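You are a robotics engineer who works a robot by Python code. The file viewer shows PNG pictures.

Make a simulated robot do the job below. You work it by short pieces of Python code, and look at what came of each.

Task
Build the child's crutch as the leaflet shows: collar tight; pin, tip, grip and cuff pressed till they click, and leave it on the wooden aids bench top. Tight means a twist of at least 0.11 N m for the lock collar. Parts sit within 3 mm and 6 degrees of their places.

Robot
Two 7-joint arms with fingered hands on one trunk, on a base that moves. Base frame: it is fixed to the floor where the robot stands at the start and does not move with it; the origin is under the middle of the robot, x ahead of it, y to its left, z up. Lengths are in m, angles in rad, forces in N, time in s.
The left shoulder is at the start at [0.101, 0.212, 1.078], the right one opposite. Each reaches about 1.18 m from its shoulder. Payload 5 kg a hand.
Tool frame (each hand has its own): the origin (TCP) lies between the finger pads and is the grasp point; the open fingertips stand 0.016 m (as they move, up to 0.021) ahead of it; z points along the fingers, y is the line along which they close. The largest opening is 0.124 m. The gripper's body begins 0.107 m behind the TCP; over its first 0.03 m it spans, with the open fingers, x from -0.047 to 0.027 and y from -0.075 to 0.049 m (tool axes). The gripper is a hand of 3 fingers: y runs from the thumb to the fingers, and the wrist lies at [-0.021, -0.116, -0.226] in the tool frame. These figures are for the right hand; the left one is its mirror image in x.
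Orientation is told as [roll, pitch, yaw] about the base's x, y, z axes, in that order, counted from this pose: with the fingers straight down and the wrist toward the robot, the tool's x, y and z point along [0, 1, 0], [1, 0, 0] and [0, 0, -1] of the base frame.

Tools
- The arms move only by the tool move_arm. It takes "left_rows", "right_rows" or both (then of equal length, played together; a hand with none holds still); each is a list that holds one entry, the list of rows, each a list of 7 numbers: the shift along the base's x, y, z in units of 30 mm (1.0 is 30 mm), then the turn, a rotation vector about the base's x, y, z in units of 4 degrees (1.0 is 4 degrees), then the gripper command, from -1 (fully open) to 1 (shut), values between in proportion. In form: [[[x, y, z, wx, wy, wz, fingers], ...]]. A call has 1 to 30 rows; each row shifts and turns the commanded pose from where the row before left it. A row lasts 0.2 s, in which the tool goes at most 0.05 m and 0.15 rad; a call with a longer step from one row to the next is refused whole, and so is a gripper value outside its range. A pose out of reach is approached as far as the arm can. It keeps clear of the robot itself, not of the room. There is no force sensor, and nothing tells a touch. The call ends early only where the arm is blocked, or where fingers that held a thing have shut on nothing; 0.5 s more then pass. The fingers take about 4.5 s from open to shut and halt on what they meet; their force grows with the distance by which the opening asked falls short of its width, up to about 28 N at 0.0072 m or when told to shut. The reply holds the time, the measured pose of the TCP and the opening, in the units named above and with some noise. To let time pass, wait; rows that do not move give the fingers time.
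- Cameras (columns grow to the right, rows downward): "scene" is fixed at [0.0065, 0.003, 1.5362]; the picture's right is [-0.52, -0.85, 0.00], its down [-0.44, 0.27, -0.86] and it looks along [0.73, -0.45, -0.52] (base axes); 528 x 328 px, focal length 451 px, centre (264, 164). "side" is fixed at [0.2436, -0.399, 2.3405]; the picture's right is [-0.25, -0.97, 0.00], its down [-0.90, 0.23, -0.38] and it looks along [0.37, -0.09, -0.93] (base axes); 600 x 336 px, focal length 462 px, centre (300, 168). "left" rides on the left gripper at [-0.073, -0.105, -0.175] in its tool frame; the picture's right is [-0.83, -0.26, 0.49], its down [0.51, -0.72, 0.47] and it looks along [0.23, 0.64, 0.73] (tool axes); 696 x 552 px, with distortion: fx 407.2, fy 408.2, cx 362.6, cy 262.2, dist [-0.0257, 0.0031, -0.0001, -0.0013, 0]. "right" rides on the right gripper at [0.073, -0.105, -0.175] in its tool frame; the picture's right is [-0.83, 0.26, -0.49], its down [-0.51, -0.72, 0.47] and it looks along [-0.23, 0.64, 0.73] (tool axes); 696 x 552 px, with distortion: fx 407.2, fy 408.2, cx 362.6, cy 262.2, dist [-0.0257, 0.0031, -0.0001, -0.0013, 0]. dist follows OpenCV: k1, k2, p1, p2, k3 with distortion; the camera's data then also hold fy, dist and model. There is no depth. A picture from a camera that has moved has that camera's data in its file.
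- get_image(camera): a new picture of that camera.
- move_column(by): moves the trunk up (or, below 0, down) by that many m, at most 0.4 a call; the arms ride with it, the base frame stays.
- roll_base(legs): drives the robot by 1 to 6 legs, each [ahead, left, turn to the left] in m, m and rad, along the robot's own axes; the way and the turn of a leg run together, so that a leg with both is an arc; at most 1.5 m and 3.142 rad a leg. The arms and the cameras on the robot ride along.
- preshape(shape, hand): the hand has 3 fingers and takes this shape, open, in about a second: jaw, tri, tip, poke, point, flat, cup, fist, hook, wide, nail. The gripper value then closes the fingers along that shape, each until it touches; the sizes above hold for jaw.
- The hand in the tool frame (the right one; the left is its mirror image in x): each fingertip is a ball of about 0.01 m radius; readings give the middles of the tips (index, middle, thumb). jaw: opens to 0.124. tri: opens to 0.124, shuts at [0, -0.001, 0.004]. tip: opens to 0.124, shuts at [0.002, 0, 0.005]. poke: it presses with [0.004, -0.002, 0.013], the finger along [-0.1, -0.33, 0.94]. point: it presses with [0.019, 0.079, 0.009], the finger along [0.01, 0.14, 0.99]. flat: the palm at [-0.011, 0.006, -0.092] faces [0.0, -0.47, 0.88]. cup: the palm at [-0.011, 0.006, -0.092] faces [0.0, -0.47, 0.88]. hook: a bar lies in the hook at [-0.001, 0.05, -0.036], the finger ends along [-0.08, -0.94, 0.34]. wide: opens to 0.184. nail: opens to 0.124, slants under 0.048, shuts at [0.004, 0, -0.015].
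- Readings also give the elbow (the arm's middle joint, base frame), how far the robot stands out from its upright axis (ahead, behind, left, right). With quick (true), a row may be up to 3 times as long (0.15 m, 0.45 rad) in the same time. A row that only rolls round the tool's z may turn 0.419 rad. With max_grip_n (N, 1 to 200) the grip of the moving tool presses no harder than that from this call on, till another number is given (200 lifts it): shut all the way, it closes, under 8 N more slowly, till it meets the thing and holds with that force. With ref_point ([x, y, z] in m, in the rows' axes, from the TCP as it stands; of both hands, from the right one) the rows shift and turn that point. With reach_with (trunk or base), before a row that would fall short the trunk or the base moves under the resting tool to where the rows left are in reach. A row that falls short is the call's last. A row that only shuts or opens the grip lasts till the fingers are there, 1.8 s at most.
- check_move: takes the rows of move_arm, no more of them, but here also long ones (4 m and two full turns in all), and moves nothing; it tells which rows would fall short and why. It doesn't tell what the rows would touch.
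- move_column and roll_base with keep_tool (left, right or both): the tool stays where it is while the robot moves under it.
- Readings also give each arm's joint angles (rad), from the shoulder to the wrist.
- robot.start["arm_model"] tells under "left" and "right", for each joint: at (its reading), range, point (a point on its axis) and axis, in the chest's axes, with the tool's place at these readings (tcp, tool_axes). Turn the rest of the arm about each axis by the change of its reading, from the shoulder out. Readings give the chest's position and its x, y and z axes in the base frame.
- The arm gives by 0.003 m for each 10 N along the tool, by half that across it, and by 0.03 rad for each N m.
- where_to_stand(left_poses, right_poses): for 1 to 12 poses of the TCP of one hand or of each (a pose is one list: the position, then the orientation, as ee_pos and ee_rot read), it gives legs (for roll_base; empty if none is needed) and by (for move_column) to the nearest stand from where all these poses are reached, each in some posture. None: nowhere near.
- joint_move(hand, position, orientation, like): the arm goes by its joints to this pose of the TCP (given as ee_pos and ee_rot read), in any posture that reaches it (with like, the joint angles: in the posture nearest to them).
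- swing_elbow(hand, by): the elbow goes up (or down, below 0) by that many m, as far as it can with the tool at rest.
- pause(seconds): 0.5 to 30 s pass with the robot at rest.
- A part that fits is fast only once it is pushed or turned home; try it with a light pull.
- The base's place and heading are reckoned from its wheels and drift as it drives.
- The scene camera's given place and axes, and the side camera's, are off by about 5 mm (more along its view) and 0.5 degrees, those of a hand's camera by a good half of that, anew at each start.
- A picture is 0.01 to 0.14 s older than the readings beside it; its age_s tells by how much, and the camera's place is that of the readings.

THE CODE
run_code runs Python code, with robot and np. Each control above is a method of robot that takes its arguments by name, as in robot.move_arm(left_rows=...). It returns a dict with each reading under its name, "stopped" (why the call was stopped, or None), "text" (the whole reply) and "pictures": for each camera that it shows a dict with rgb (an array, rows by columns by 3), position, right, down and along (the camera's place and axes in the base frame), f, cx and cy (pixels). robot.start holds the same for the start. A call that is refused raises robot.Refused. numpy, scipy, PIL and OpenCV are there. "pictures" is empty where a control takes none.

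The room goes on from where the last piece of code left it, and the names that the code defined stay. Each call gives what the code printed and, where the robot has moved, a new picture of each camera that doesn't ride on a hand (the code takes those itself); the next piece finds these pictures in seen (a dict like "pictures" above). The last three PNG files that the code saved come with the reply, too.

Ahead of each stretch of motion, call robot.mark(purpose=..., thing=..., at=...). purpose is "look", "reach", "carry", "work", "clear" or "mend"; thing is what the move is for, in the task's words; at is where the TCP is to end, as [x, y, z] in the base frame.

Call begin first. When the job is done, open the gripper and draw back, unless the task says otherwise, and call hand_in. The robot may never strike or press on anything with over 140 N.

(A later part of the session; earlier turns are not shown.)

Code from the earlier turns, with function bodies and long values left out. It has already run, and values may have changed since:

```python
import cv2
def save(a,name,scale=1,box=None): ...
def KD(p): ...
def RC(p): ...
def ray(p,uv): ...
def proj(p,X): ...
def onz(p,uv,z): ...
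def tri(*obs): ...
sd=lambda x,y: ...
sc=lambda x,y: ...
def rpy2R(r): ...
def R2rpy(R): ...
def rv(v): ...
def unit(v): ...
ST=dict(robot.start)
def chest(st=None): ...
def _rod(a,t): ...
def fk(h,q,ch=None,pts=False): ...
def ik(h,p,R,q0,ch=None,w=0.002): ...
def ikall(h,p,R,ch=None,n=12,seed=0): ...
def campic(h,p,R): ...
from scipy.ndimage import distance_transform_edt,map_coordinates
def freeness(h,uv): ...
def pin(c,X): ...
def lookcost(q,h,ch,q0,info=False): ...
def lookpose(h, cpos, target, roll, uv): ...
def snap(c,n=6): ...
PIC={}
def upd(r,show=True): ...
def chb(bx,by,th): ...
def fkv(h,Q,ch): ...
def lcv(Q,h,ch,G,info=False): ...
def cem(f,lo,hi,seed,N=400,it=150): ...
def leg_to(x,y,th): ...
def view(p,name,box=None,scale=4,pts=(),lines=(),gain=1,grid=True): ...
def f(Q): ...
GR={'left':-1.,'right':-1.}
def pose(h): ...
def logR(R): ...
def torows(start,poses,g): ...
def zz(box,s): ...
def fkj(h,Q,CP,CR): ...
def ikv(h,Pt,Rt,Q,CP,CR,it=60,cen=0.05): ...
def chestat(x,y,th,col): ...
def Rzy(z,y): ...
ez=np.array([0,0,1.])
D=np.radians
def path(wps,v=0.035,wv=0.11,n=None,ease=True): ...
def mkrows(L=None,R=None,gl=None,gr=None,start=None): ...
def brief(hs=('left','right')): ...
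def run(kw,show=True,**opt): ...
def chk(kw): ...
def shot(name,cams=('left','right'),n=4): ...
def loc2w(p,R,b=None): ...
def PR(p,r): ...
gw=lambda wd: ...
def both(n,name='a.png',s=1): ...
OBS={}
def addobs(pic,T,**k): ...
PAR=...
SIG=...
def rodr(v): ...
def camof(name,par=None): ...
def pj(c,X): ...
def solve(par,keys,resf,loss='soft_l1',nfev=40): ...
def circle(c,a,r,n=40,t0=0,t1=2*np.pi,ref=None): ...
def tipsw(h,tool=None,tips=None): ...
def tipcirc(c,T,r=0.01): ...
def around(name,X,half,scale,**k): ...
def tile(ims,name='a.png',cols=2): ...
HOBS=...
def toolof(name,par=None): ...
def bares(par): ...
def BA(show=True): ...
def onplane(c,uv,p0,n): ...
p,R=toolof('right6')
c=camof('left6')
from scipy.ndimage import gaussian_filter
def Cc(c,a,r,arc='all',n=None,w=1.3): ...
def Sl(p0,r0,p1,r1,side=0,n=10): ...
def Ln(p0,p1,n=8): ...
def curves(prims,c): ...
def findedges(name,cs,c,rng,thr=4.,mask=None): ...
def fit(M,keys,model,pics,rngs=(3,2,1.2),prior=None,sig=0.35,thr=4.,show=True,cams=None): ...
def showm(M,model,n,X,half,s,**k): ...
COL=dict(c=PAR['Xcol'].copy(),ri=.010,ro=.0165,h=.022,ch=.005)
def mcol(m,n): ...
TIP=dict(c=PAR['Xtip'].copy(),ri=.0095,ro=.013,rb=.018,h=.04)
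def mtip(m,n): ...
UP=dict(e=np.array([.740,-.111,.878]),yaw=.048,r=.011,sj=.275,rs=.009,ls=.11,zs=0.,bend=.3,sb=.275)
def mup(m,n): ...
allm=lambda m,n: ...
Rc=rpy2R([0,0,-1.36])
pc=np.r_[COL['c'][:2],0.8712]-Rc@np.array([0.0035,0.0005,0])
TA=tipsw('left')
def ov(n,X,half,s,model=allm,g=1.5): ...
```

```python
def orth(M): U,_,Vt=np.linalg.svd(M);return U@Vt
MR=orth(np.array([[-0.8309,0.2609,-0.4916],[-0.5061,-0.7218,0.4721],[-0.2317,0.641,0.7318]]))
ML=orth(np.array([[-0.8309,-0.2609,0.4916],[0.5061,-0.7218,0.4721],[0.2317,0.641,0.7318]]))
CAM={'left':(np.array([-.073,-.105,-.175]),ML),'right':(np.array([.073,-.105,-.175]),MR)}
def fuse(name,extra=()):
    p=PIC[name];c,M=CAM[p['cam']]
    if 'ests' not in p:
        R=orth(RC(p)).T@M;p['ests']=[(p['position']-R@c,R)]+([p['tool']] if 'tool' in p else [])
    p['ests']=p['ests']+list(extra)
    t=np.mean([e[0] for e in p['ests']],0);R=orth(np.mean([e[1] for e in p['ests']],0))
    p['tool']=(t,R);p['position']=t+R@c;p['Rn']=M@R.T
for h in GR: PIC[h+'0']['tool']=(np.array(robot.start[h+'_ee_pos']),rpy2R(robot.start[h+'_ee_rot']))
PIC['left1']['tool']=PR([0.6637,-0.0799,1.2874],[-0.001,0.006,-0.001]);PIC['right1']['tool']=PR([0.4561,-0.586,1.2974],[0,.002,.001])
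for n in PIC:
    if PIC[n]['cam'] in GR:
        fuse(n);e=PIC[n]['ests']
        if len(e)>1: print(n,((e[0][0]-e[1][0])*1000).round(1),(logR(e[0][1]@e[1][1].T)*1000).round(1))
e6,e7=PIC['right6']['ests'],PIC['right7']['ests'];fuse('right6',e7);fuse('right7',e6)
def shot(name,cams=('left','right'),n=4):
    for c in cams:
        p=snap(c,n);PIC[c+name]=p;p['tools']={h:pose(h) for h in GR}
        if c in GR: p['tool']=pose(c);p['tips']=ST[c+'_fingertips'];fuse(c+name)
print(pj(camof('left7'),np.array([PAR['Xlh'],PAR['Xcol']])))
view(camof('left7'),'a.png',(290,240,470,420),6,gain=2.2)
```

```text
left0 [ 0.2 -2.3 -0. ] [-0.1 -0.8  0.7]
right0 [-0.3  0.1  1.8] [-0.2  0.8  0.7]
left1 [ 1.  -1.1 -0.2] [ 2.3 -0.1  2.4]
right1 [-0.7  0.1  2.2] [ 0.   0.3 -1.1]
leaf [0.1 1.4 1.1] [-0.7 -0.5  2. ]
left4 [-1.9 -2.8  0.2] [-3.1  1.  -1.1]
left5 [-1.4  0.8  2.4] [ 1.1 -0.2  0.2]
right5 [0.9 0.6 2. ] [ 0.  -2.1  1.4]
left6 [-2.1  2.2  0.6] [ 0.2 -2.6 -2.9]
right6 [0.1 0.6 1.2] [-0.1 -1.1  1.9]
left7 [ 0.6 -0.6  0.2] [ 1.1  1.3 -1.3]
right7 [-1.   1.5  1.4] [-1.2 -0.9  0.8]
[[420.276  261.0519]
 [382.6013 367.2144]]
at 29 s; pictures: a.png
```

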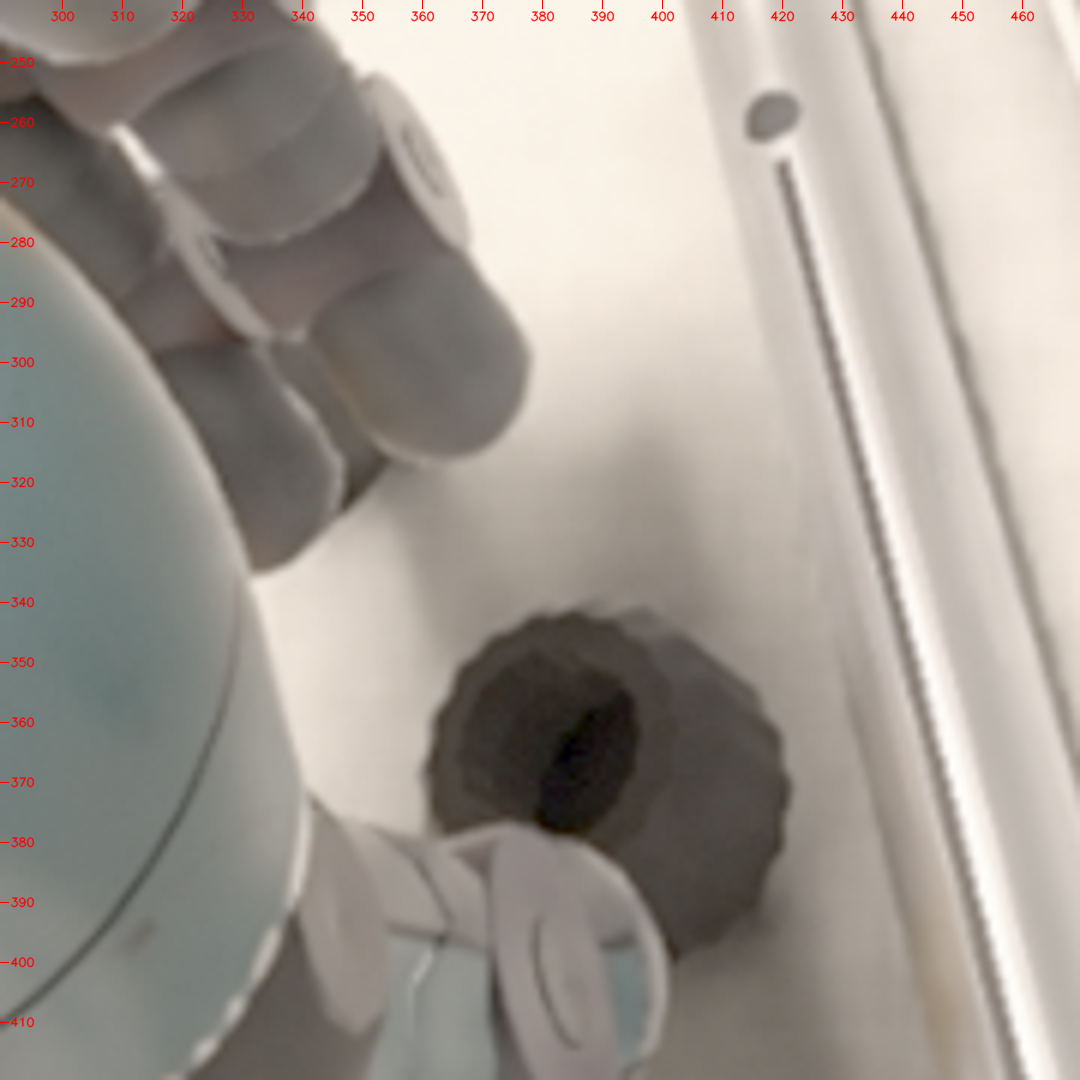

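```python
addobs('left7',zz((290,240),6),lh=(772,116),col=(548,750))
HOBS+= [('left7','left7',0,(361,299.3),1.2)]
BA(['left','right','scene','Xcol','Xtip','Xgrip','Xlh','Xh3','n_left7','n_left6','n_right6'])
PIC['left7']['occ']=[[(340,372),(385,375),(402,395),(403,440),(340,440)]]
fit(COL,['c','ri','ro','h'],mcol,['left7','left6','right6','right0','right1'],thr=1.5)
t,R=toolof('left7');print(t,R2rpy(R),R.T@(COL['c']-t))
```

```text
rms 0.43 max 2.1
left [ 0.4  0.3 -6.  -2.6  0.1 -2.3] +- [0.9 0.9 1.2 2.9 3.  2.3]
right [ 0.4 -1.3  5.6  6.4  1.8  5.5] +- [0.8 0.9 1.8 3.  2.3 2.2]
scene [ 0.6  1.7 -2.4  2.2 -1.5  3.2] +- [3.  3.2 2.7 3.4 3.  2.1]
n_left6 [-0.1 -0.4  0.1 -0.4 -0.1  0.1] +- [0.7 0.8 0.7 1.5 1.4 1.4]
n_right6 [-0.2  0.2 -0.3 -0.3  0.4  0.3] +- [0.7 0.8 0.7 1.4 1.4 1.4]
n_left7 [ 0.3  0.2  0.1  0.1 -0.  -0.2] +- [0.7 0.7 0.8 1.5 1.5 1.5]
Xcol [ 651.3 -446.   875.5] +- [0.9 0.8 1.2]
Xgrip [ 697.8 -435.1  950.1] +- [1.  0.9 1.2]
Xh3 [ 742.8 -202.8  889.2] +- [1.5 1.  1.7]
Xlh [ 616.7 -511.1  872.6] +- [0.8 0.8 1.1]
Xtip [ 692.2 -508.2  894. ] +- [0.9 0.9 1.1]
left7 27/44 0.17 | left6 43/44 0.14 | right6 38/44 0.15 | right0 44/44 0.11 | right1 44/44 0.14
  c [ 651.1 -446.5  875.8]+-[0.1 0.  0.1]  ri 10.0+-0.0  ro 16.9+-0.1  h 21.6+-0.2
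[ 0.6476 -0.4462  0.9088] [ 0.0036 -0.0012 -1.3578] [0.0033 0.001  0.033 ]
at 29 s; pictures: none, as the robot has not moved
```

```python
def rel(h,d=(0,0,0),rot=(0,0,0),n=None,about=None,v=0.02,wv=0.08,ease=True):
    p,R=pose(h);d=np.array(d,float);rot=np.array(rot,float);c=p if about is None else np.array(about)
    n=n or max(1,int(np.ceil(max(np.linalg.norm(d)/v,np.linalg.norm(rot)/wv))));wt=np.ones(n)
    if ease and n>=4: wt[0]=wt[-1]=.5
    return [(c+rv(rot*s)@(p-c)+d*s,rv(rot*s)@R) for s in np.cumsum(wt)/wt.sum()]
def grip(h,g,N=None,n=1,show=True):
    r=run({h+'_rows':[[[0,0,0,0,0,0,float(g)]]*n]},show=False,**({'max_grip_n':N} if N else {}))
    if show: print('t',ST['t'],h,'width',ST[h+'_gripper_width'],ST[h+'_fingertips'])
run(mkrows(rel('left',[0,0,-0.037],n=4)))
grip('left',1,14)
shot('8',('left','right'))
TA=tipsw('left',toolof('left8'))
tile([ov('left8',COL['c'],115,3,lambda m,n:mcol(COL,n),2),ov('right8',COL['c']+[0,0,.02],58,6,lambda m,n:mcol(COL,n),2)])
```

```text
t 29.8 stopped: None
left [0.647, -0.4458, 0.8695] [0.004, 0.0, -1.355] w 0.038 q [1.932, 0.258, -1.888, 1.684, 1.372, -0.606, 0.161] elb [0.5601, 0.0799, 1.2385]
left joints allow a turn about the tool's z of : [2.967, -2.793]
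t 31.3 left width 0.0262 [[-0.01, 0.0212, 0.0046], [0.0157, 0.0212, 0.0058], [-0.0002, -0.0235, 0.0025]]
at 31 s; pictures: scene, side, a.png
```

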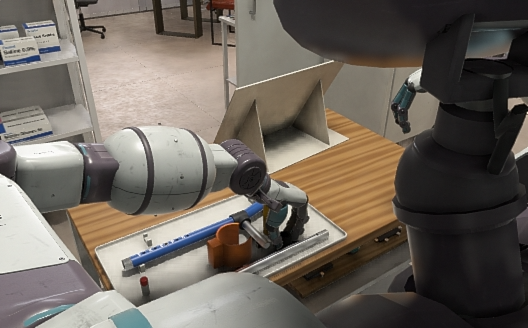

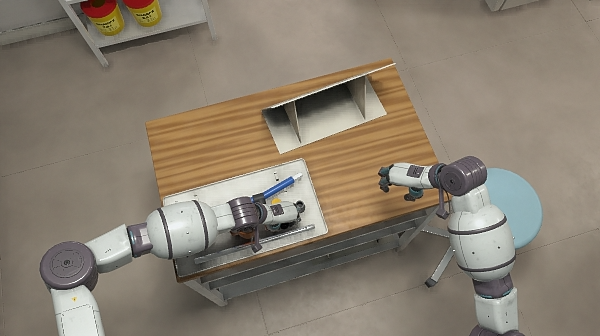

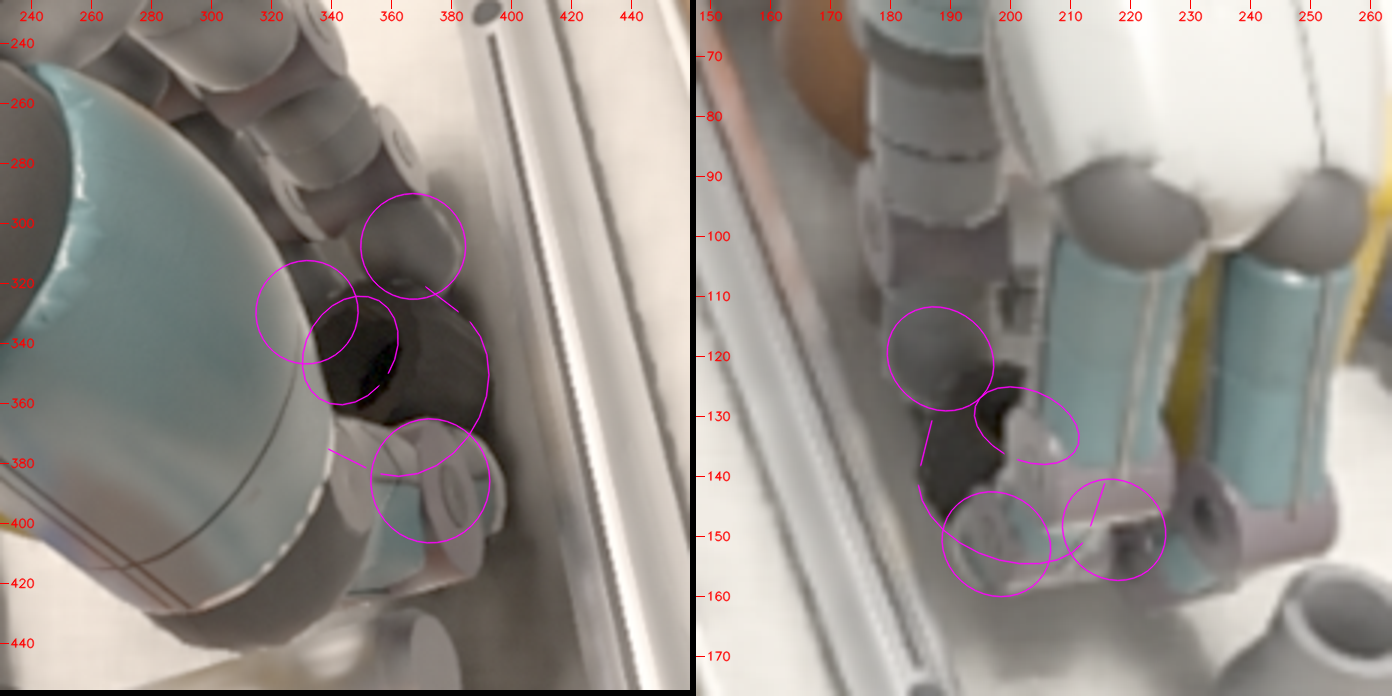

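```python
import re
t8,R8=toolof('left8');fit(UP,list(UP),mup,['left6','right6','right0','right1','left0','scene3'],rngs=(2,1.2))
U0=np.array([np.sin(UP['yaw']),-np.cos(UP['yaw']),0]);W0=np.array([-U0[1],U0[0],0]);E0=UP['e'].copy()
def rolltest(p,uu,a0,amax=330):
    R0_=rv(uu*D(a0))@Rzy(uu,-ez)
    ps=path([pose('left'),(pose('left')[0]+[0,0,.13],pose('left')[1]),(p,R0_)],n=8,ease=False)
    ps+=[(p,rv(uu*D(a))@R0_) for a in range(15,amax+1,15)]
    t=robot.check_move(**mkrows(ps))['text'].split('\n')[0]
    m=re.search(r'row (\d+): ([^;]*)',t)
    return 'all' if not m else ((int(m.group(1))-9)*15,m.group(2)[:40])
for beta,zg in ((0,.96),(20,1.02),(35,1.06)):
    uu=U0*np.cos(D(beta))-ez*np.sin(D(beta));pg=E0+U0*.18;pg[2]=zg
    for a0 in (-120,-90,-60): print(beta,a0,rolltest(pg-uu*.19,uu,a0))
```

```text
left6 48/124 0.24 | right6 87/124 0.18 | right0 100/124 0.18 | right1 105/124 0.12 | left0 67/136 0.13 | scene3 126/136 0.22
  e [ 738.4 -108.2  877.2]+-[0.1 0.2 0.1]  yaw 48.1+-0.6  r 11.5+-0.0  sj 278.9+-0.2  rs 8.1+-0.1  ls 109.7+-0.2  zs -31.4+-2.6  bend 267.3+-2.5  sb 281.4+-0.9
0 -120 (30, 'joint 6, 7 at its end (1 is at the shoul')
0 -90 (0, 'joint 6, 7 at its end (1 is at the shoul')
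0 -60 (-15, 'joint 6, 7 at its end (1 is at the shoul')
20 -120 (60, 'joint 6, 7 at its end (1 is at the shoul')
20 -90 (30, 'joint 6, 7 at its end (1 is at the shoul')
20 -60 (0, 'joint 6, 7 at its end (1 is at the shoul')
35 -120 (75, 'joint 6, 7 at its end (1 is at the shoul')
35 -90 (45, 'joint 6, 7 at its end (1 is at the shoul')
35 -60 (15, 'joint 6, 7 at its end (1 is at the shoul')
at 31 s; pictures: scene, side
```

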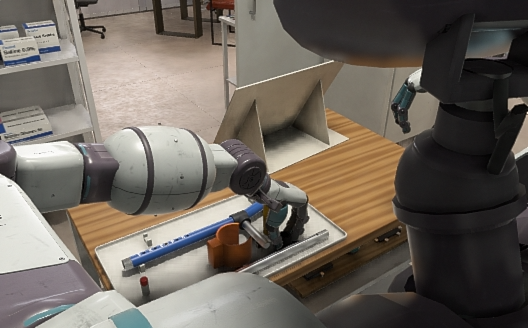

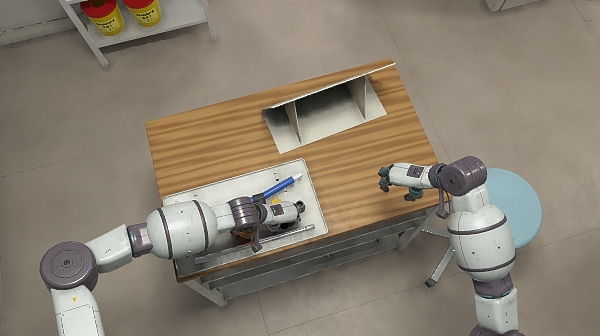

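```python
def rolltest(p,uu,a0,amax=330):
    R0_=rv(uu*D(a0))@Rzy(uu,-ez)
    ps=path([pose('left'),(pose('left')[0]+[0,0,.13],pose('left')[1]),(p+[0,0,.05],rv(uu*D(max(a0,45)))@Rzy(uu,-ez)),(p,R0_)],n=8,ease=False)
    ps+=[(p,rv(uu*D(a))@R0_) for a in range(15,amax+1,15)]
    t=robot.check_move(**mkrows(ps))['text'].split('\n')[0]
    m=re.search(r'row (\d+): ([^;]*)',t)
    return 'all' if not m else ((int(m.group(1))-9)*15,m.group(2)[:40])
for beta,zg in ((0,.96),(20,1.02),(35,1.06)):
    uu=U0*np.cos(D(beta))-ez*np.sin(D(beta));pg=E0+U0*.18;pg[2]=zg
    for a0 in (-90,-60,-30,0,45,90): print(beta,a0,rolltest(pg-uu*.19,uu,a0))
def track(h,ps,q=None,cen=0.01):
    q=np.array([ST[h+'_joint angles'] if q is None else q]);out=[];cp_,cR_=chest()
    for p,R in ps:
        q,m=ikv(h,p,R,q,cp_,cR_,it=8,cen=cen);out.append((q[0].copy(),m[0]))
    return out
for beta,zg in ((0,.96),(35,1.06)):
    uu=U0*np.cos(D(beta))-ez*np.sin(D(beta));pg=E0+U0*.18;pg[2]=zg;p=pg-uu*.19
    q=ikv('left',p,rv(uu*D(-60))@Rzy(uu,-ez),[[1.41,.8,-1.09,1.31,2.31,-1.56,2.41]],*chest())[0][0]
    A=range(-60,200,5)
    for a,(q,m) in list(zip(A,track('left',[(p,rv(uu*D(a))@Rzy(uu,-ez)) for a in A],q)))[::4]: print(beta,a,q.round(2),round(m,2))
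```

```text
0 -90 all
0 -60 all
0 -30 (300, 'joint 6, 7 at its end (1 is at the shoul')
0 0 (270, 'joint 6, 7 at its end (1 is at the shoul')
0 45 (225, 'joint 6, 7 at its end (1 is at the shoul')
0 90 (180, 'joint 6, 7 at its end (1 is at the shoul')
20 -90 (-15, 'joint 5, 7 at its end (1 is at the shoul')
20 -60 all
20 -30 all
20 0 all
20 45 all
20 90 all
35 -90 (-15, 'joint 5, 7 at its end (1 is at the shoul')
35 -60 all
35 -30 all
35 0 all
35 45 all
35 90 all
0 -60 [ 1.42  0.76 -1.14  1.29  2.44 -1.6   2.6 ] 0.4
0 -40 [ 1.39  0.82 -1.1   1.43  2.28 -1.44  2.4 ] 0.57
0 -20 [ 1.34  0.89 -1.05  1.57  2.12 -1.25  2.22] 0.75
0 0 [ 1.26  0.94 -0.99  1.7   1.96 -1.05  2.03] 0.82
0 20 [ 1.16  0.98 -0.93  1.79  1.82 -0.82  1.84] 0.72
0 40 [ 1.04  0.99 -0.86  1.85  1.72 -0.6   1.6 ] 0.67
0 60 [ 0.89  0.95 -0.75  1.86  1.74 -0.41  1.22] 0.66
0 80 [ 0.69  0.78 -0.49  1.82  1.91 -0.41  0.62] 0.7
0 100 [ 0.57  0.52 -0.22  1.73  2.03 -0.61  0.04] 0.78
0 120 [ 0.58  0.32 -0.05  1.62  2.14 -0.86 -0.44] 0.72
0 140 [ 0.64  0.2   0.04  1.48  2.22 -1.11 -0.83] 0.6
0 160 [ 0.73  0.16  0.08  1.34  2.29 -1.37 -1.17] 0.56
0 180 [ 0.83  0.15  0.08  1.2   2.33 -1.6  -1.48] 0.41
35 -60 [ 2.36  0.67 -1.98  1.44  2.67 -1.54  3.  ] -0.05
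35 -40 [ 2.42  0.69 -2.    1.54  2.49 -1.45  2.8 ] 0.2
35 -20 [ 2.38  0.75 -1.89  1.66  2.23 -1.39  2.67] 0.33
35 0 [ 2.32  0.82 -1.77  1.78  1.98 -1.31  2.53] 0.47
35 20 [ 2.23  0.89 -1.66  1.9   1.73 -1.22  2.38] 0.62
35 40 [ 2.12  0.96 -1.55  2.    1.51 -1.1   2.19] 0.52
35 60 [ 1.99  1.03 -1.45  2.06  1.33 -0.94  1.97] 0.45
35 80 [ 1.86  1.08 -1.37  2.08  1.23 -0.73  1.69] 0.43
35 100 [ 1.76  1.1  -1.32  2.06  1.28 -0.48  1.3 ] 0.45
35 120 [ 1.65  1.1  -1.25  1.99  1.75 -0.31  0.5 ] 0.52
35 140 [ 1.32  0.98 -0.83  1.9   2.15 -0.5  -0.28] 0.62
35 160 [ 1.17  0.8  -0.57  1.78  2.23 -0.8  -0.71] 0.63
35 180 [ 1.17  0.65 -0.44  1.65  2.25 -1.11 -1.03] 0.61
at 31 s; pictures: scene, side
```

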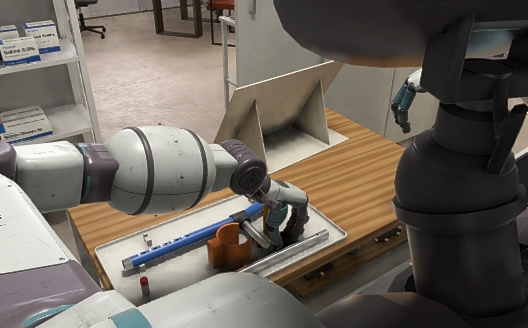

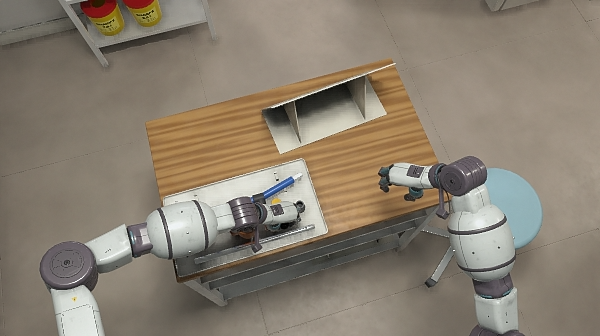

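```python
def Rscr(a,uu=None): uu=U0 if uu is None else uu;return rv(uu*D(a))@Rzy(uu,-ez)
Rh=rv(-U0*D(10))@Rzy(-ez,W0);print(Rh[:,2])
ph=E0+U0*0.18-Rh@np.array([0,0,0.0035])
LIFT=0.08
pl0,Rl0=pose('left');pr0,Rr0=pose('right')
pL=path([(pl0,Rl0),(pl0+[0,0,.045],Rl0),(pl0+[0,0.015,.125],Rl0),(np.array([.69,-.22,1.03]),rv([-0.75,0,0])@rpy2R([0,0,-0.2])),(E0+[0,0,LIFT]-U0*.07,Rscr(50))],wv=0.125)
n=len(pL);pR=[(pr0,Rr0)]*5+path([(pr0,Rr0),(np.array([.70,-.47,1.06]),rv([0,0,.25])@Rh),(ph+[0,0,.12],Rh),(ph+[0,0,.055],Rh)],n=n-5)
for a_,b_ in list(zip(pL,pR))[::2]: print(a_[0],b_[0])
kw=mkrows(pL,pR,gr=gw(0.035));chk(kw)
```

```text
[-0.1734 -0.0083 -0.9848]
[ 0.6473 -0.4453  0.8849] [ 0.6053 -0.7791  1.0809]
[ 0.6473 -0.4425  0.949 ] [ 0.6053 -0.7791  1.0809]
[ 0.6488 -0.4129  1.0043] [ 0.6053 -0.7791  1.0809]
[ 0.6562 -0.3709  1.0166] [ 0.6176 -0.7417  1.0805]
[ 0.6642 -0.3331  1.0229] [ 0.6361 -0.6841  1.0786]
[ 0.6723 -0.2969  1.0267] [ 0.6541 -0.6264  1.0752]
[ 0.6805 -0.2616  1.029 ] [ 0.6715 -0.5686  1.0705]
[ 0.6884 -0.2273  1.03  ] [ 0.6884 -0.5108  1.0647]
[ 0.6962 -0.193   1.028 ] [ 0.7047 -0.4528  1.0578]
[ 0.7048 -0.1562  1.0194] [ 0.7201 -0.395   1.0487]
[ 0.7141 -0.1186  1.0044] [ 0.7349 -0.3379  1.035 ]
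[ 0.7237 -0.081   0.9845] [ 0.7475 -0.2887  1.0052]
[ 0.7328 -0.0465  0.9628] [ 0.7477 -0.288   0.9492]
every row is in reach
at 31 s; pictures: scene, side
```

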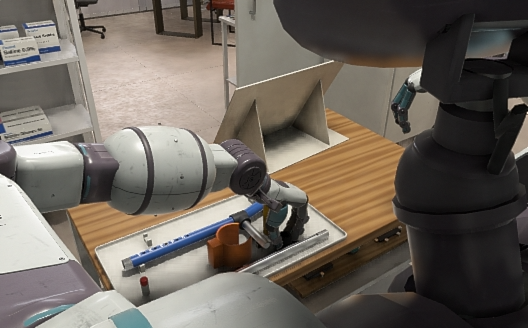

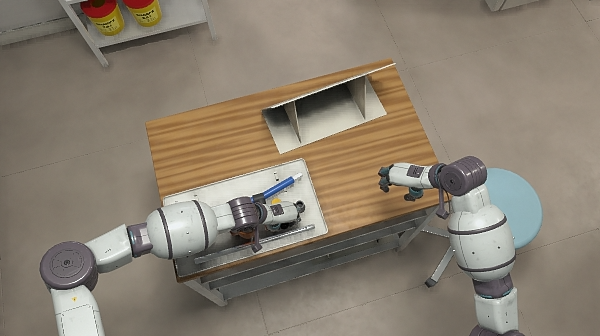

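```python
SPH=np.array([(0,.03,0,.025),(0,-.03,0,.02),(-.004,.05,-.04,.033),(0,.03,-.1,.04),(0,-.04,-.04,.025),(0,-.04,-.09,.03),(-.005,-.03,-.14,.045),(-.021,-.08,-.18,.05),(-.021,-.116,-.226,.06),(-.021,-.15,-.27,.085),(.076,-.113,-.185,.025),(.04,-.1,-.19,.02)])
def sph(h,pR):
    S=SPH[:,:3]*([-1,1,1] if h=='left' else 1);return pR[0]+S@pR[1].T
def gap(a,b): return (np.linalg.norm(sph('left',a)[:,None]-sph('right',b)[None],axis=2)-SPH[:,3][:,None]-SPH[:,3][None]).min()
g=min(gap(a_,b_) for a_,b_ in zip(pL,pR));print(g);assert g>0.04
robot.mark(purpose='carry',thing='lock collar',at=pL[-1][0].tolist())
run(kw);shot('9',('left','right','scene','side'));both('9');print(ST['left_fingertips'],ST['right_fingertips'])
```

```text
0.16242441062198804
t 37.0 stopped: None
left [0.7351, -0.0379, 0.9588] [-1.571, 0.695, 0.053] w 0.0253 q [1.258, 1.15, -1.222, 1.819, 2.281, -0.349, 0.983] elb [0.2653, 0.4128, 1.1356]
right [0.7461, -0.2888, 0.9349] [-0.004, 0.175, 0.05] w 0.0345 q [1.276, 0.515, -0.853, 1.866, 0.646, -1.698, 0.848] elb [0.4257, -0.6448, 1.0118]
left joints allow a turn about the tool's z of : [3.665, -2.618]
right joints allow a turn about the tool's z of : [2.094, -3.665]
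[[-0.0089, 0.0199, 0.004], [0.0157, 0.0212, 0.0058], [-0.0001, -0.0252, 0.0046]] [[0.0082, 0.0272, 0.0045], [-0.0153, 0.0279, 0.0053], [0.0003, -0.0276, 0.0041]]
at 37 s; pictures: scene, side, a.png
```

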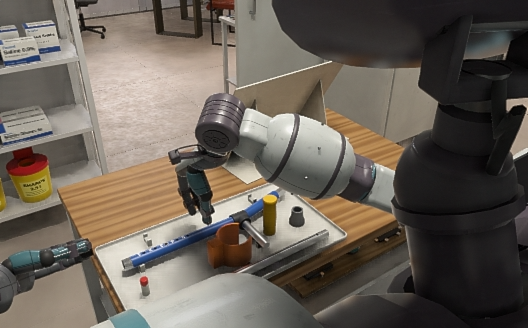

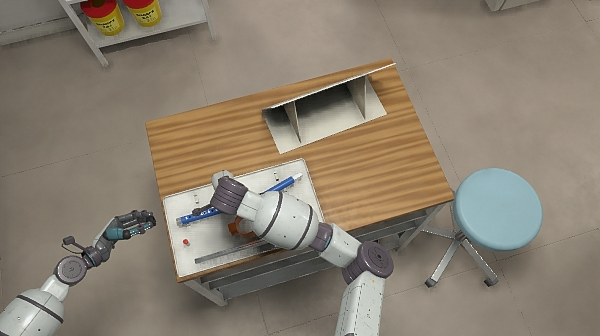

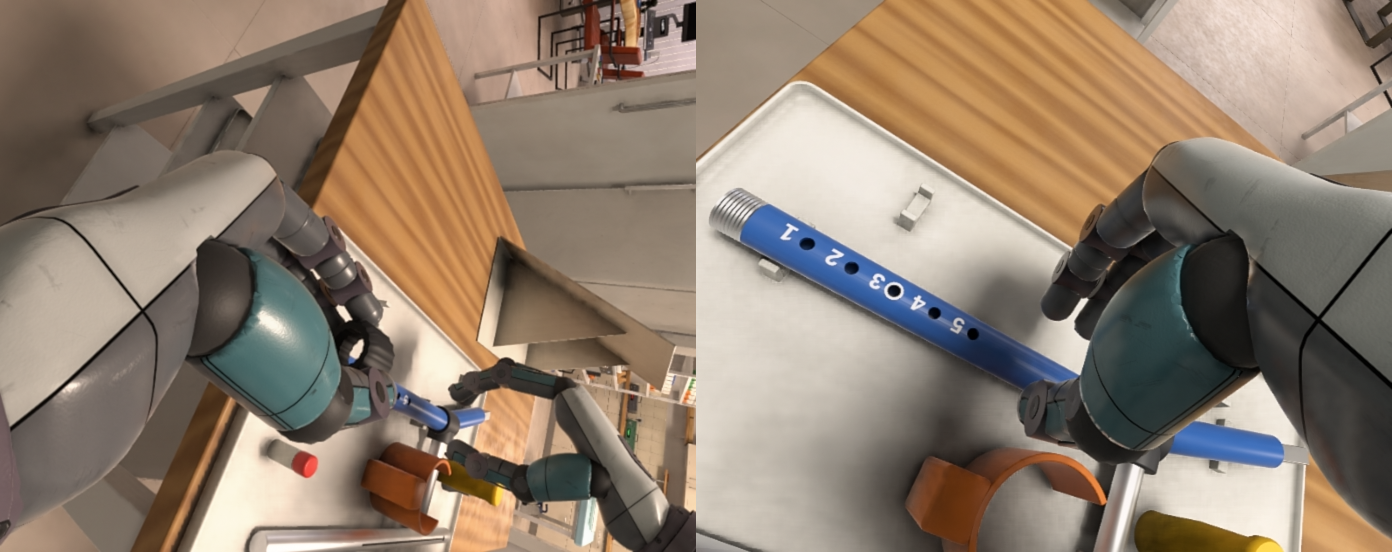

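```python
def blob(name,uv,r,f=lambda im:-im.max(-1)):
    im=f(np.asarray(PIC[name]['rgb'],float));from scipy.ndimage import label
    s=np.arange(-r,r+.01,.2);X,Y=np.meshgrid(uv[0]+s,uv[1]+s);v=map_coordinates(im,[Y,X],order=1);rr=np.hypot(X-uv[0],Y-uv[1])
    hi_=np.percentile(v[rr<r*.5],95);lo_=np.median(v[(rr>r*.85)&(rr<r)]);m=(v>(hi_+lo_)/2)&(rr<r);L,k=label(m)
    i=np.argmax(np.bincount(L[(rr<r*.5)&m]));m=L==i
    return np.array([X[m].mean(),Y[m].mean()])
o={k:blob('right9',v,11) for k,v in dict(h1=(111,243),h2=(155,268),h3=(197.5,291),h4=(238,313),h5=(277,333.5)).items()};print(o);addobs('right9',None,**o)
print(pj(camof('right9'),np.array([PAR['X'+k] for k in o])))
tile([around('left9',(310,480),60,6,pts=[PAR['Xpin']]),around('left9',(440,490),60,6,pts=[PAR['Xle'],PAR['Xcft'],PAR['Xcnt']]),around('left9',(375,360),45,8,gain=2,pts=[PAR['Xh5']]),around('left9',(470,400),60,6,gain=1.5,pts=[PAR['XsNL']],lines=tipcirc(camof('left9'),tipsw('right',toolof('right9'))))])
```

```text
{'h1': array([110.9334, 243.3299]), 'h2': array([155.2934, 267.5132]), 'h3': array([197.7701, 290.3958]), 'h4': array([238.1631, 312.5857]), 'h5': array([276.6605, 333.7258])}
[[115.1262 242.4191]
 [158.9539 266.5826]
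 [201.2989 289.3068]
 [241.3172 311.6229]
 [279.6468 332.2249]]
at 37 s; pictures: a.png
```

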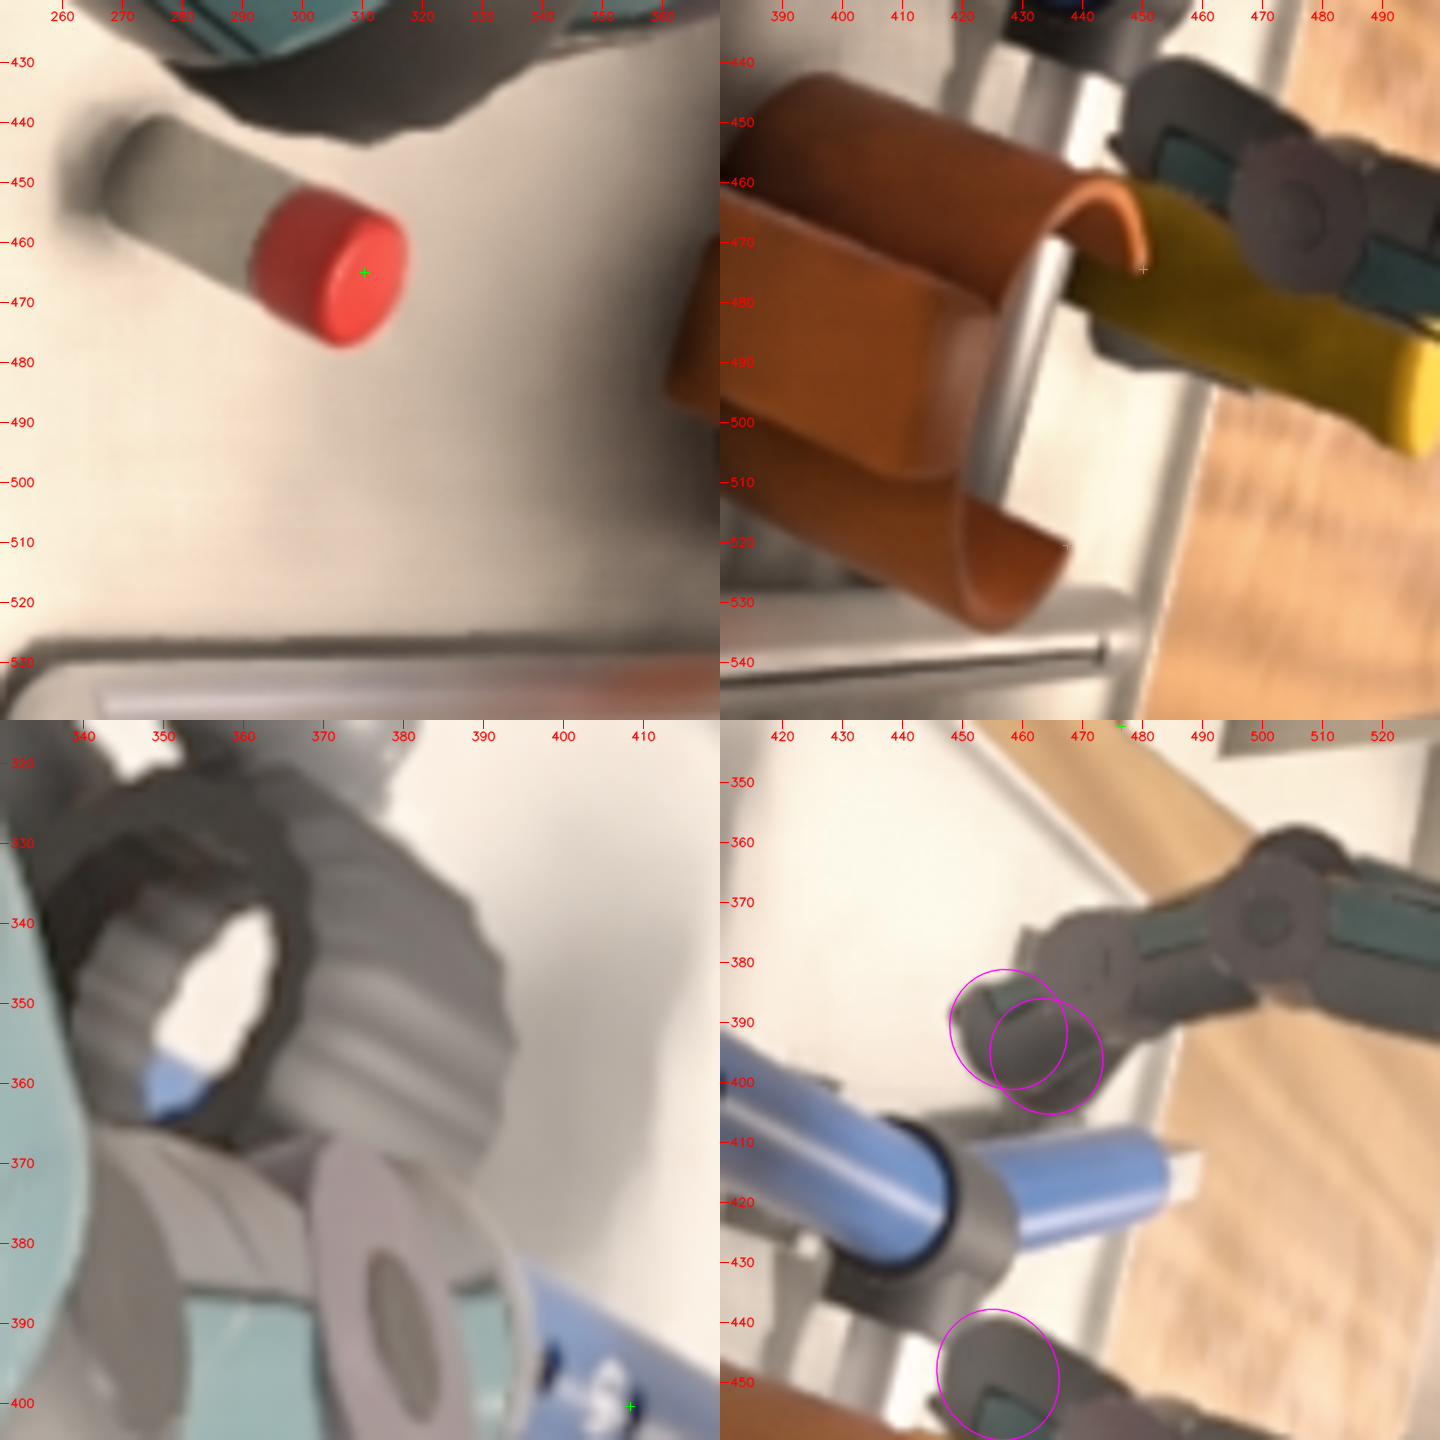

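```python
addobs('left9',None,pin=(310.2,466.3),cft=(449.8,474.3),cnt=(437.8,520.8),h5=(408.6,400.2))
HOBS+=[('left9','right9',0,(458,392),1.5),('left9','right9',2,(456.5,449.5),1.5)]
BA(['left','right','scene','Xh1','Xh3','Xh5','Xpin','Xle','Xlh','n_right9','n_left9'])
PIC['right9']['occ']=[[(320,385),(380,370),(400,260),(560,260),(560,420),(480,470),(320,450)]]
fit(UP,list(UP),mup,['right9','left6','right6','right0','right1','left0','scene3'],rngs=(2,1.2))
U0=np.array([np.sin(UP['yaw']),-np.cos(UP['yaw']),0]);W0=np.array([-U0[1],U0[0],0]);E0=UP['e'].copy()
Rh=rv(-U0*D(10))@Rzy(-ez,W0);ph=E0+U0*0.18-Rh@np.array([0,0,0.003])
print(toolof('right9')[0],ph)
robot.mark(purpose='reach',thing='blue upper tube',at=ph.tolist())
s=toolof('right9');run(mkrows(R=path([s,(ph,Rh)],v=.02,n=4),start={'right':s}))
grip('right',1,200)
shot('10',('left','right'));both('10')
```

```text
rms 0.44 max 2.2
left [ 0.8  0.2 -6.  -1.8  1.6 -1.5] +- [0.8 0.8 1.1 2.5 2.6 1.9]
right [ 0.9 -1.2  6.7  5.1  2.9  6.4] +- [0.7 0.8 1.1 2.2 2.1 1.8]
scene [ 1.1  1.3 -2.2  2.5 -0.5  3.8] +- [2.9 3.  1.9 3.  2.8 1.8]
n_right9 [ 0.4 -0.3  0.3 -0.1 -0.1  0.3] +- [0.7 0.6 0.7 1.5 1.5 1.4]
n_left9 [-0.1 -0.1 -0.5  0.2  0.2 -0.1] +- [0.7 0.8 0.8 1.4 1.5 1.4]
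Xh1 [ 739.7 -152.4  888.7] +- [0.8 0.7 0.9]
Xh3 [ 742.3 -202.3  888.9] +- [0.7 0.7 1. ]
Xh5 [ 744.8 -252.2  888.6] +- [0.7 0.7 0.9]
Xle [ 605.5 -281.5  873. ] +- [1.  1.2 1.6]
Xlh [ 616.7 -510.9  872.5] +- [0.6 0.7 0.8]
Xpin [ 662.6 -126.5  894.1] +- [0.7 0.8 0.9]
right9 77/124 0.46 | left6 49/124 0.21 | right6 89/124 0.28 | right0 100/124 0.19 | right1 109/124 0.14 | left0 67/136 0.11 | scene3 128/136 0.29
  e [ 737.6 -107.7  877.2]+-[0.1 0.2 0.1]  yaw 49.9+-0.6  r 11.7+-0.0  sj 279.2+-0.2  rs 8.3+-0.1  ls 109.6+-0.2  zs -31.5+-2.2  bend 266.5+-2.2  sb 281.7+-0.7
[ 0.7473 -0.2887  0.9357] [ 0.7471 -0.2874  0.8801]
t 38.2 stopped: None
right [0.7467, -0.287, 0.8795] [-0.002, 0.175, 0.05] w 0.0345 q [1.211, 0.515, -0.88, 1.833, 0.588, -1.616, 0.841] elb [0.4103, -0.6407, 0.9896]
right joints allow a turn about the tool's z of : [2.094, -3.665]
t 39.7 right width 0.0188 [[0.0074, 0.0197, 0.0045], [-0.0147, 0.0202, 0.0051], [0.0002, -0.02, 0.0027]]
at 40 s; pictures: scene, side, a.png
```

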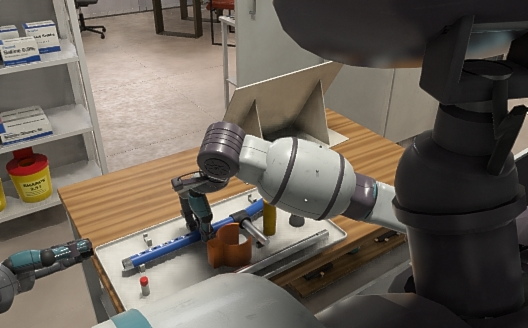

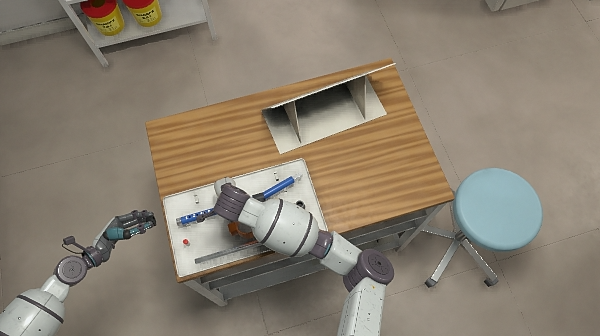

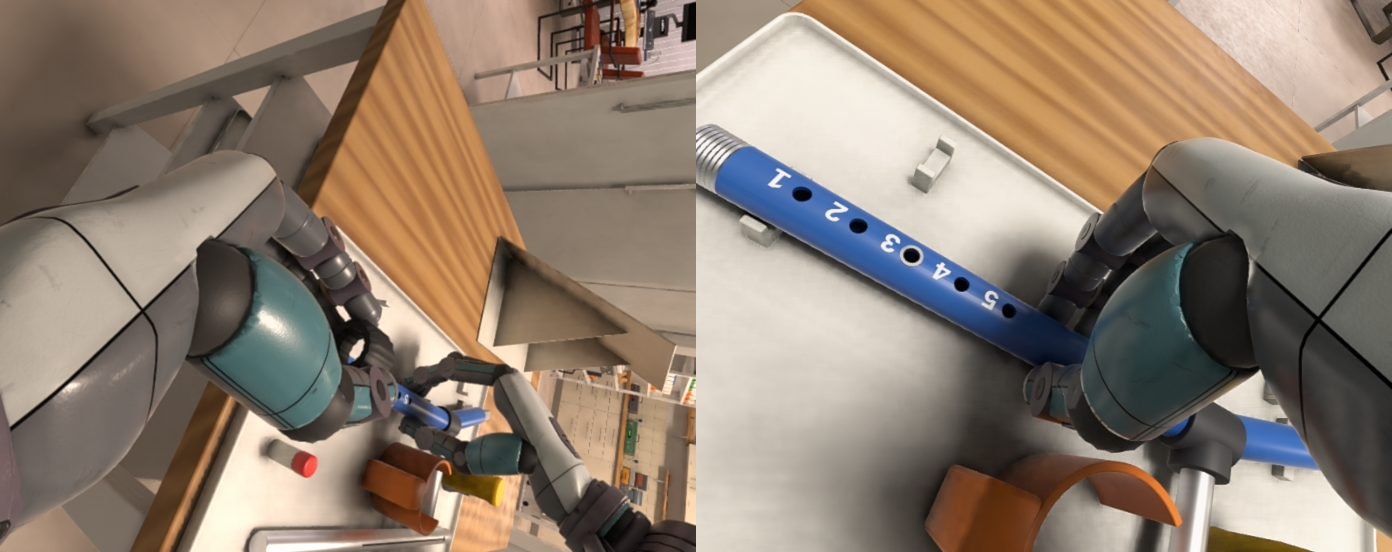

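```python
robot.mark(purpose='carry',thing='blue upper tube',at=(ph+[0,0,LIFT]).tolist())
run(mkrows(R=rel('right',[0,0,LIFT],n=6)))
shot('11',('left','right','scene','side'));both('11');print(ST['right_fingertips'])
```

```text
t 41.6 stopped: None
right [0.747, -0.2872, 0.9588] [0.002, 0.177, 0.05] w 0.0189 q [1.3, 0.506, -0.836, 1.874, 0.668, -1.738, 0.848] elb [0.4341, -0.6385, 1.0221]
right joints allow a turn about the tool's z of : [2.094, -3.665]
[[0.0097, 0.0189, 0.0046], [-0.0147, 0.0202, 0.0051], [-0.001, -0.0197, 0.0032]]
at 42 s; pictures: scene, side, a.png
```

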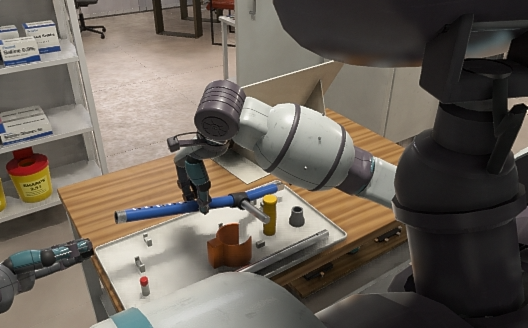

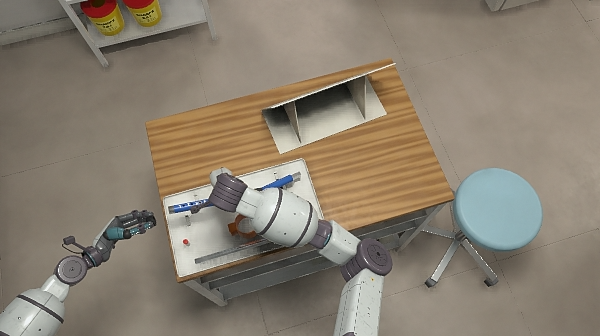

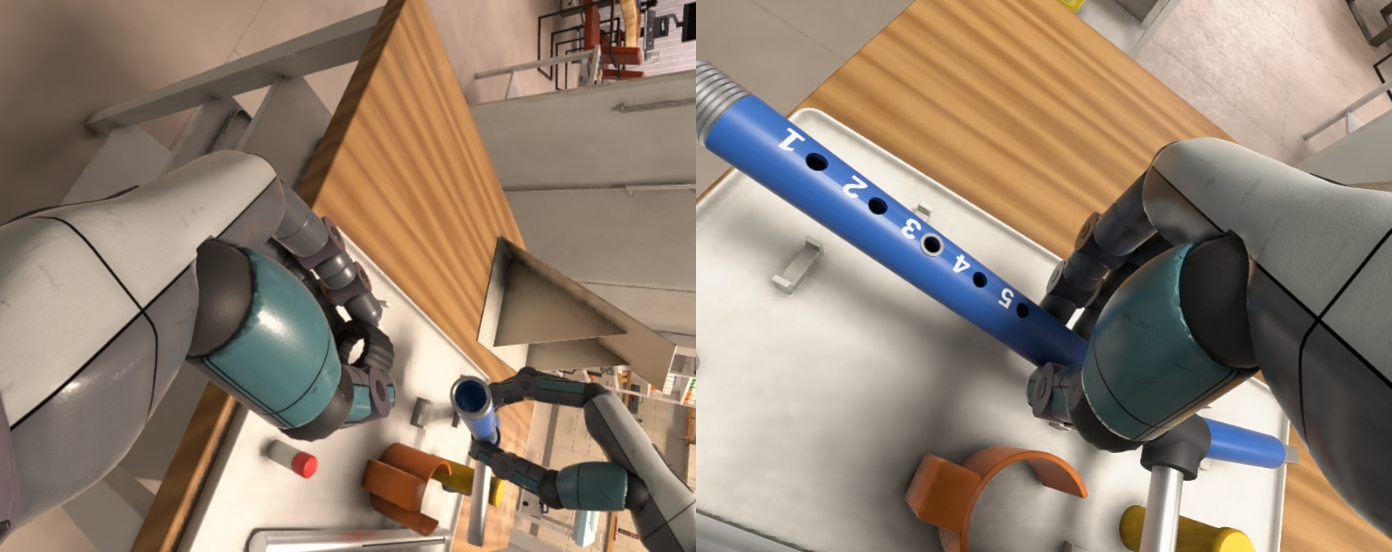

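```python
# upper tube frame: origin thread end, x=u (toward handle), y=w (away from stub), z=holes
RU0=np.array([U0,W0,ez]).T
def uf(m): return m['e'],rodr(m['rot'])@RU0
BEND=D(15);UB=np.array([np.cos(BEND),np.sin(BEND),0]);JN=np.array([.28,0,0])
def mU(m,n):
    e,R=uf(m);u,w,z=R.T;J=e+R@JN;ub=R@UB;r=0.0117;o=[];cam=PIC[n]['cam'];parts=m.get('parts',{}).get(cam,'abcde')
    if 'a' in parts: o+=[Sl(e+u*.02,r,e+u*.14,r,n=20)]
    if 'b' in parts: o+=[Sl(e+u*.21,r,e+u*.25,r,n=6)]
    if 'c' in parts: o+=[Sl(J-w*.03,.0083,J-w*.1,.0083)]
    if 'd' in parts: o+=[Sl(J+ub*.04,r,J+ub*.125,r,n=12)]
    if 'e' in parts: o+=[Cc(e,u,r,'all' if cam=='left' else 'far' if cam=='scene' else 'near')]
    return o
HS={'h%d'%(i+1):np.array([.045+.025*i,0,.0115]) for i in range(5)}
def ptfit(M,keys,f,obs,sig=0.5,show=True,prior=None):
    cams={n:camof(n) for n,_,_ in obs}
    def res(m):
        e,R=f(m);return np.concatenate([(pj(cams[n],e+R@np.array(X))[0]-uv)/sig for n,X,uv in obs]+([np.ravel(prior(m))] if prior else []))
    s,sd=solve(M,keys,res)
    if show: print((s.fun*sig).round(1),{k:(M[k]*1000).round(1) for k in keys})
    return res
U=dict(e=E0+[0,0,.12],rot=np.array([.25,0,0]))
ob=[('right11',HS[k],blob('right11',v,14)) for k,v in dict(h1=(120,161),h2=(181,205),h3=(235,243),h4=(283,279)).items()]+[('left11',(0,0,0),(472,395)),('scene11',(0,0,0),(117,218)),('scene11',(.28,-.11,0),(266,219)),('left11',(.28,-.11,0),(477,539))]
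pr=ptfit(U,['e','rot'],uf,ob)
U['parts']={'left':'ce','right':'acd','scene':'abcde','side':'ad'}
fit(U,['e','rot'],mU,['left11','right11','scene11','side11'],prior=lambda m:pr(m)[:8])
e,R=uf(U);print('u',R[:,0],'peg',e+R@(JN+UB*.165),'cradle pt',e+R@(JN+UB*.09),'stub',e+R@[.28,-.11,0]);t,Rt=toolof('right11');print('grasp pt in tool',Rt.T@(e+R[:,0]*.18-t))
tile([showm(U,mU,'left11',(480,460),90,4),showm(U,mU,'scene11',(200,210),90,4)])
```

```text
[ 0.1 -0.2  0.3 -0.1 -0.2  0.4  0.  -0.5 -0.7  0.7 -0.9 -1.1  0.2 -1.  -0.6  0.3] {'e': array([ 738.6, -112.4,  999. ]), 'rot': array([237.8, 163.5,  17. ])}
left11 33/44 0.30 | right11 41/84 0.19 | scene11 106/108 0.22 | side11 58/64 0.25
  e [ 738.2 -112.1  999.2]+-[0.1 0.1 0.1]  rot [234.  126.6   9.8]+-[0.5 2.8 0.6]
u [ 0.0445 -0.9703 -0.2378] peg [ 0.8001 -0.5353  0.8899] cradle pt [ 0.7776 -0.4664  0.9093] stub [ 0.6417 -0.3918  0.9449]
grasp pt in tool [-0.0001 -0.      0.0033]
at 42 s; pictures: a.png
```

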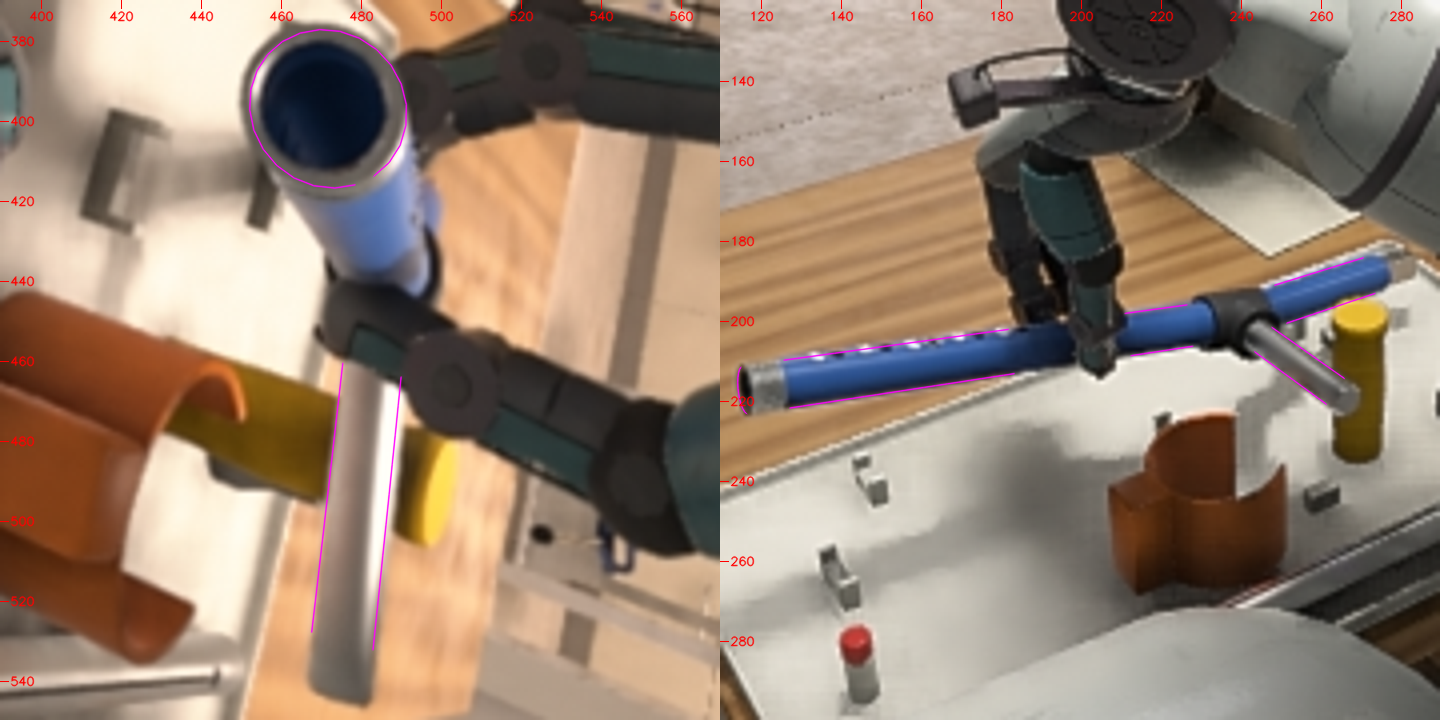

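```python
r=upd(robot.pause(seconds=1.0),False);shot('12',('left','right','scene','side'))
for k,v in dict(h1=(120,161),h2=(181,205),h3=(235,243),h4=(283,279)).items(): print(blob('right11',v,14),blob('right12',v,14))
print(blob('left11',(471,396),17),blob('left12',(471,396),17))
```

```text
[120.0729 161.5916] [124.2852 155.339 ]
[181.1549 205.6736] [185.1301 200.4256]
[235.6686 244.137 ] [238.5934 240.3883]
[283.2837 279.372 ] [285.134  276.9241]
[471.8784 395.5213] [473.1915 393.3   ]
at 43 s; pictures: scene, side
```

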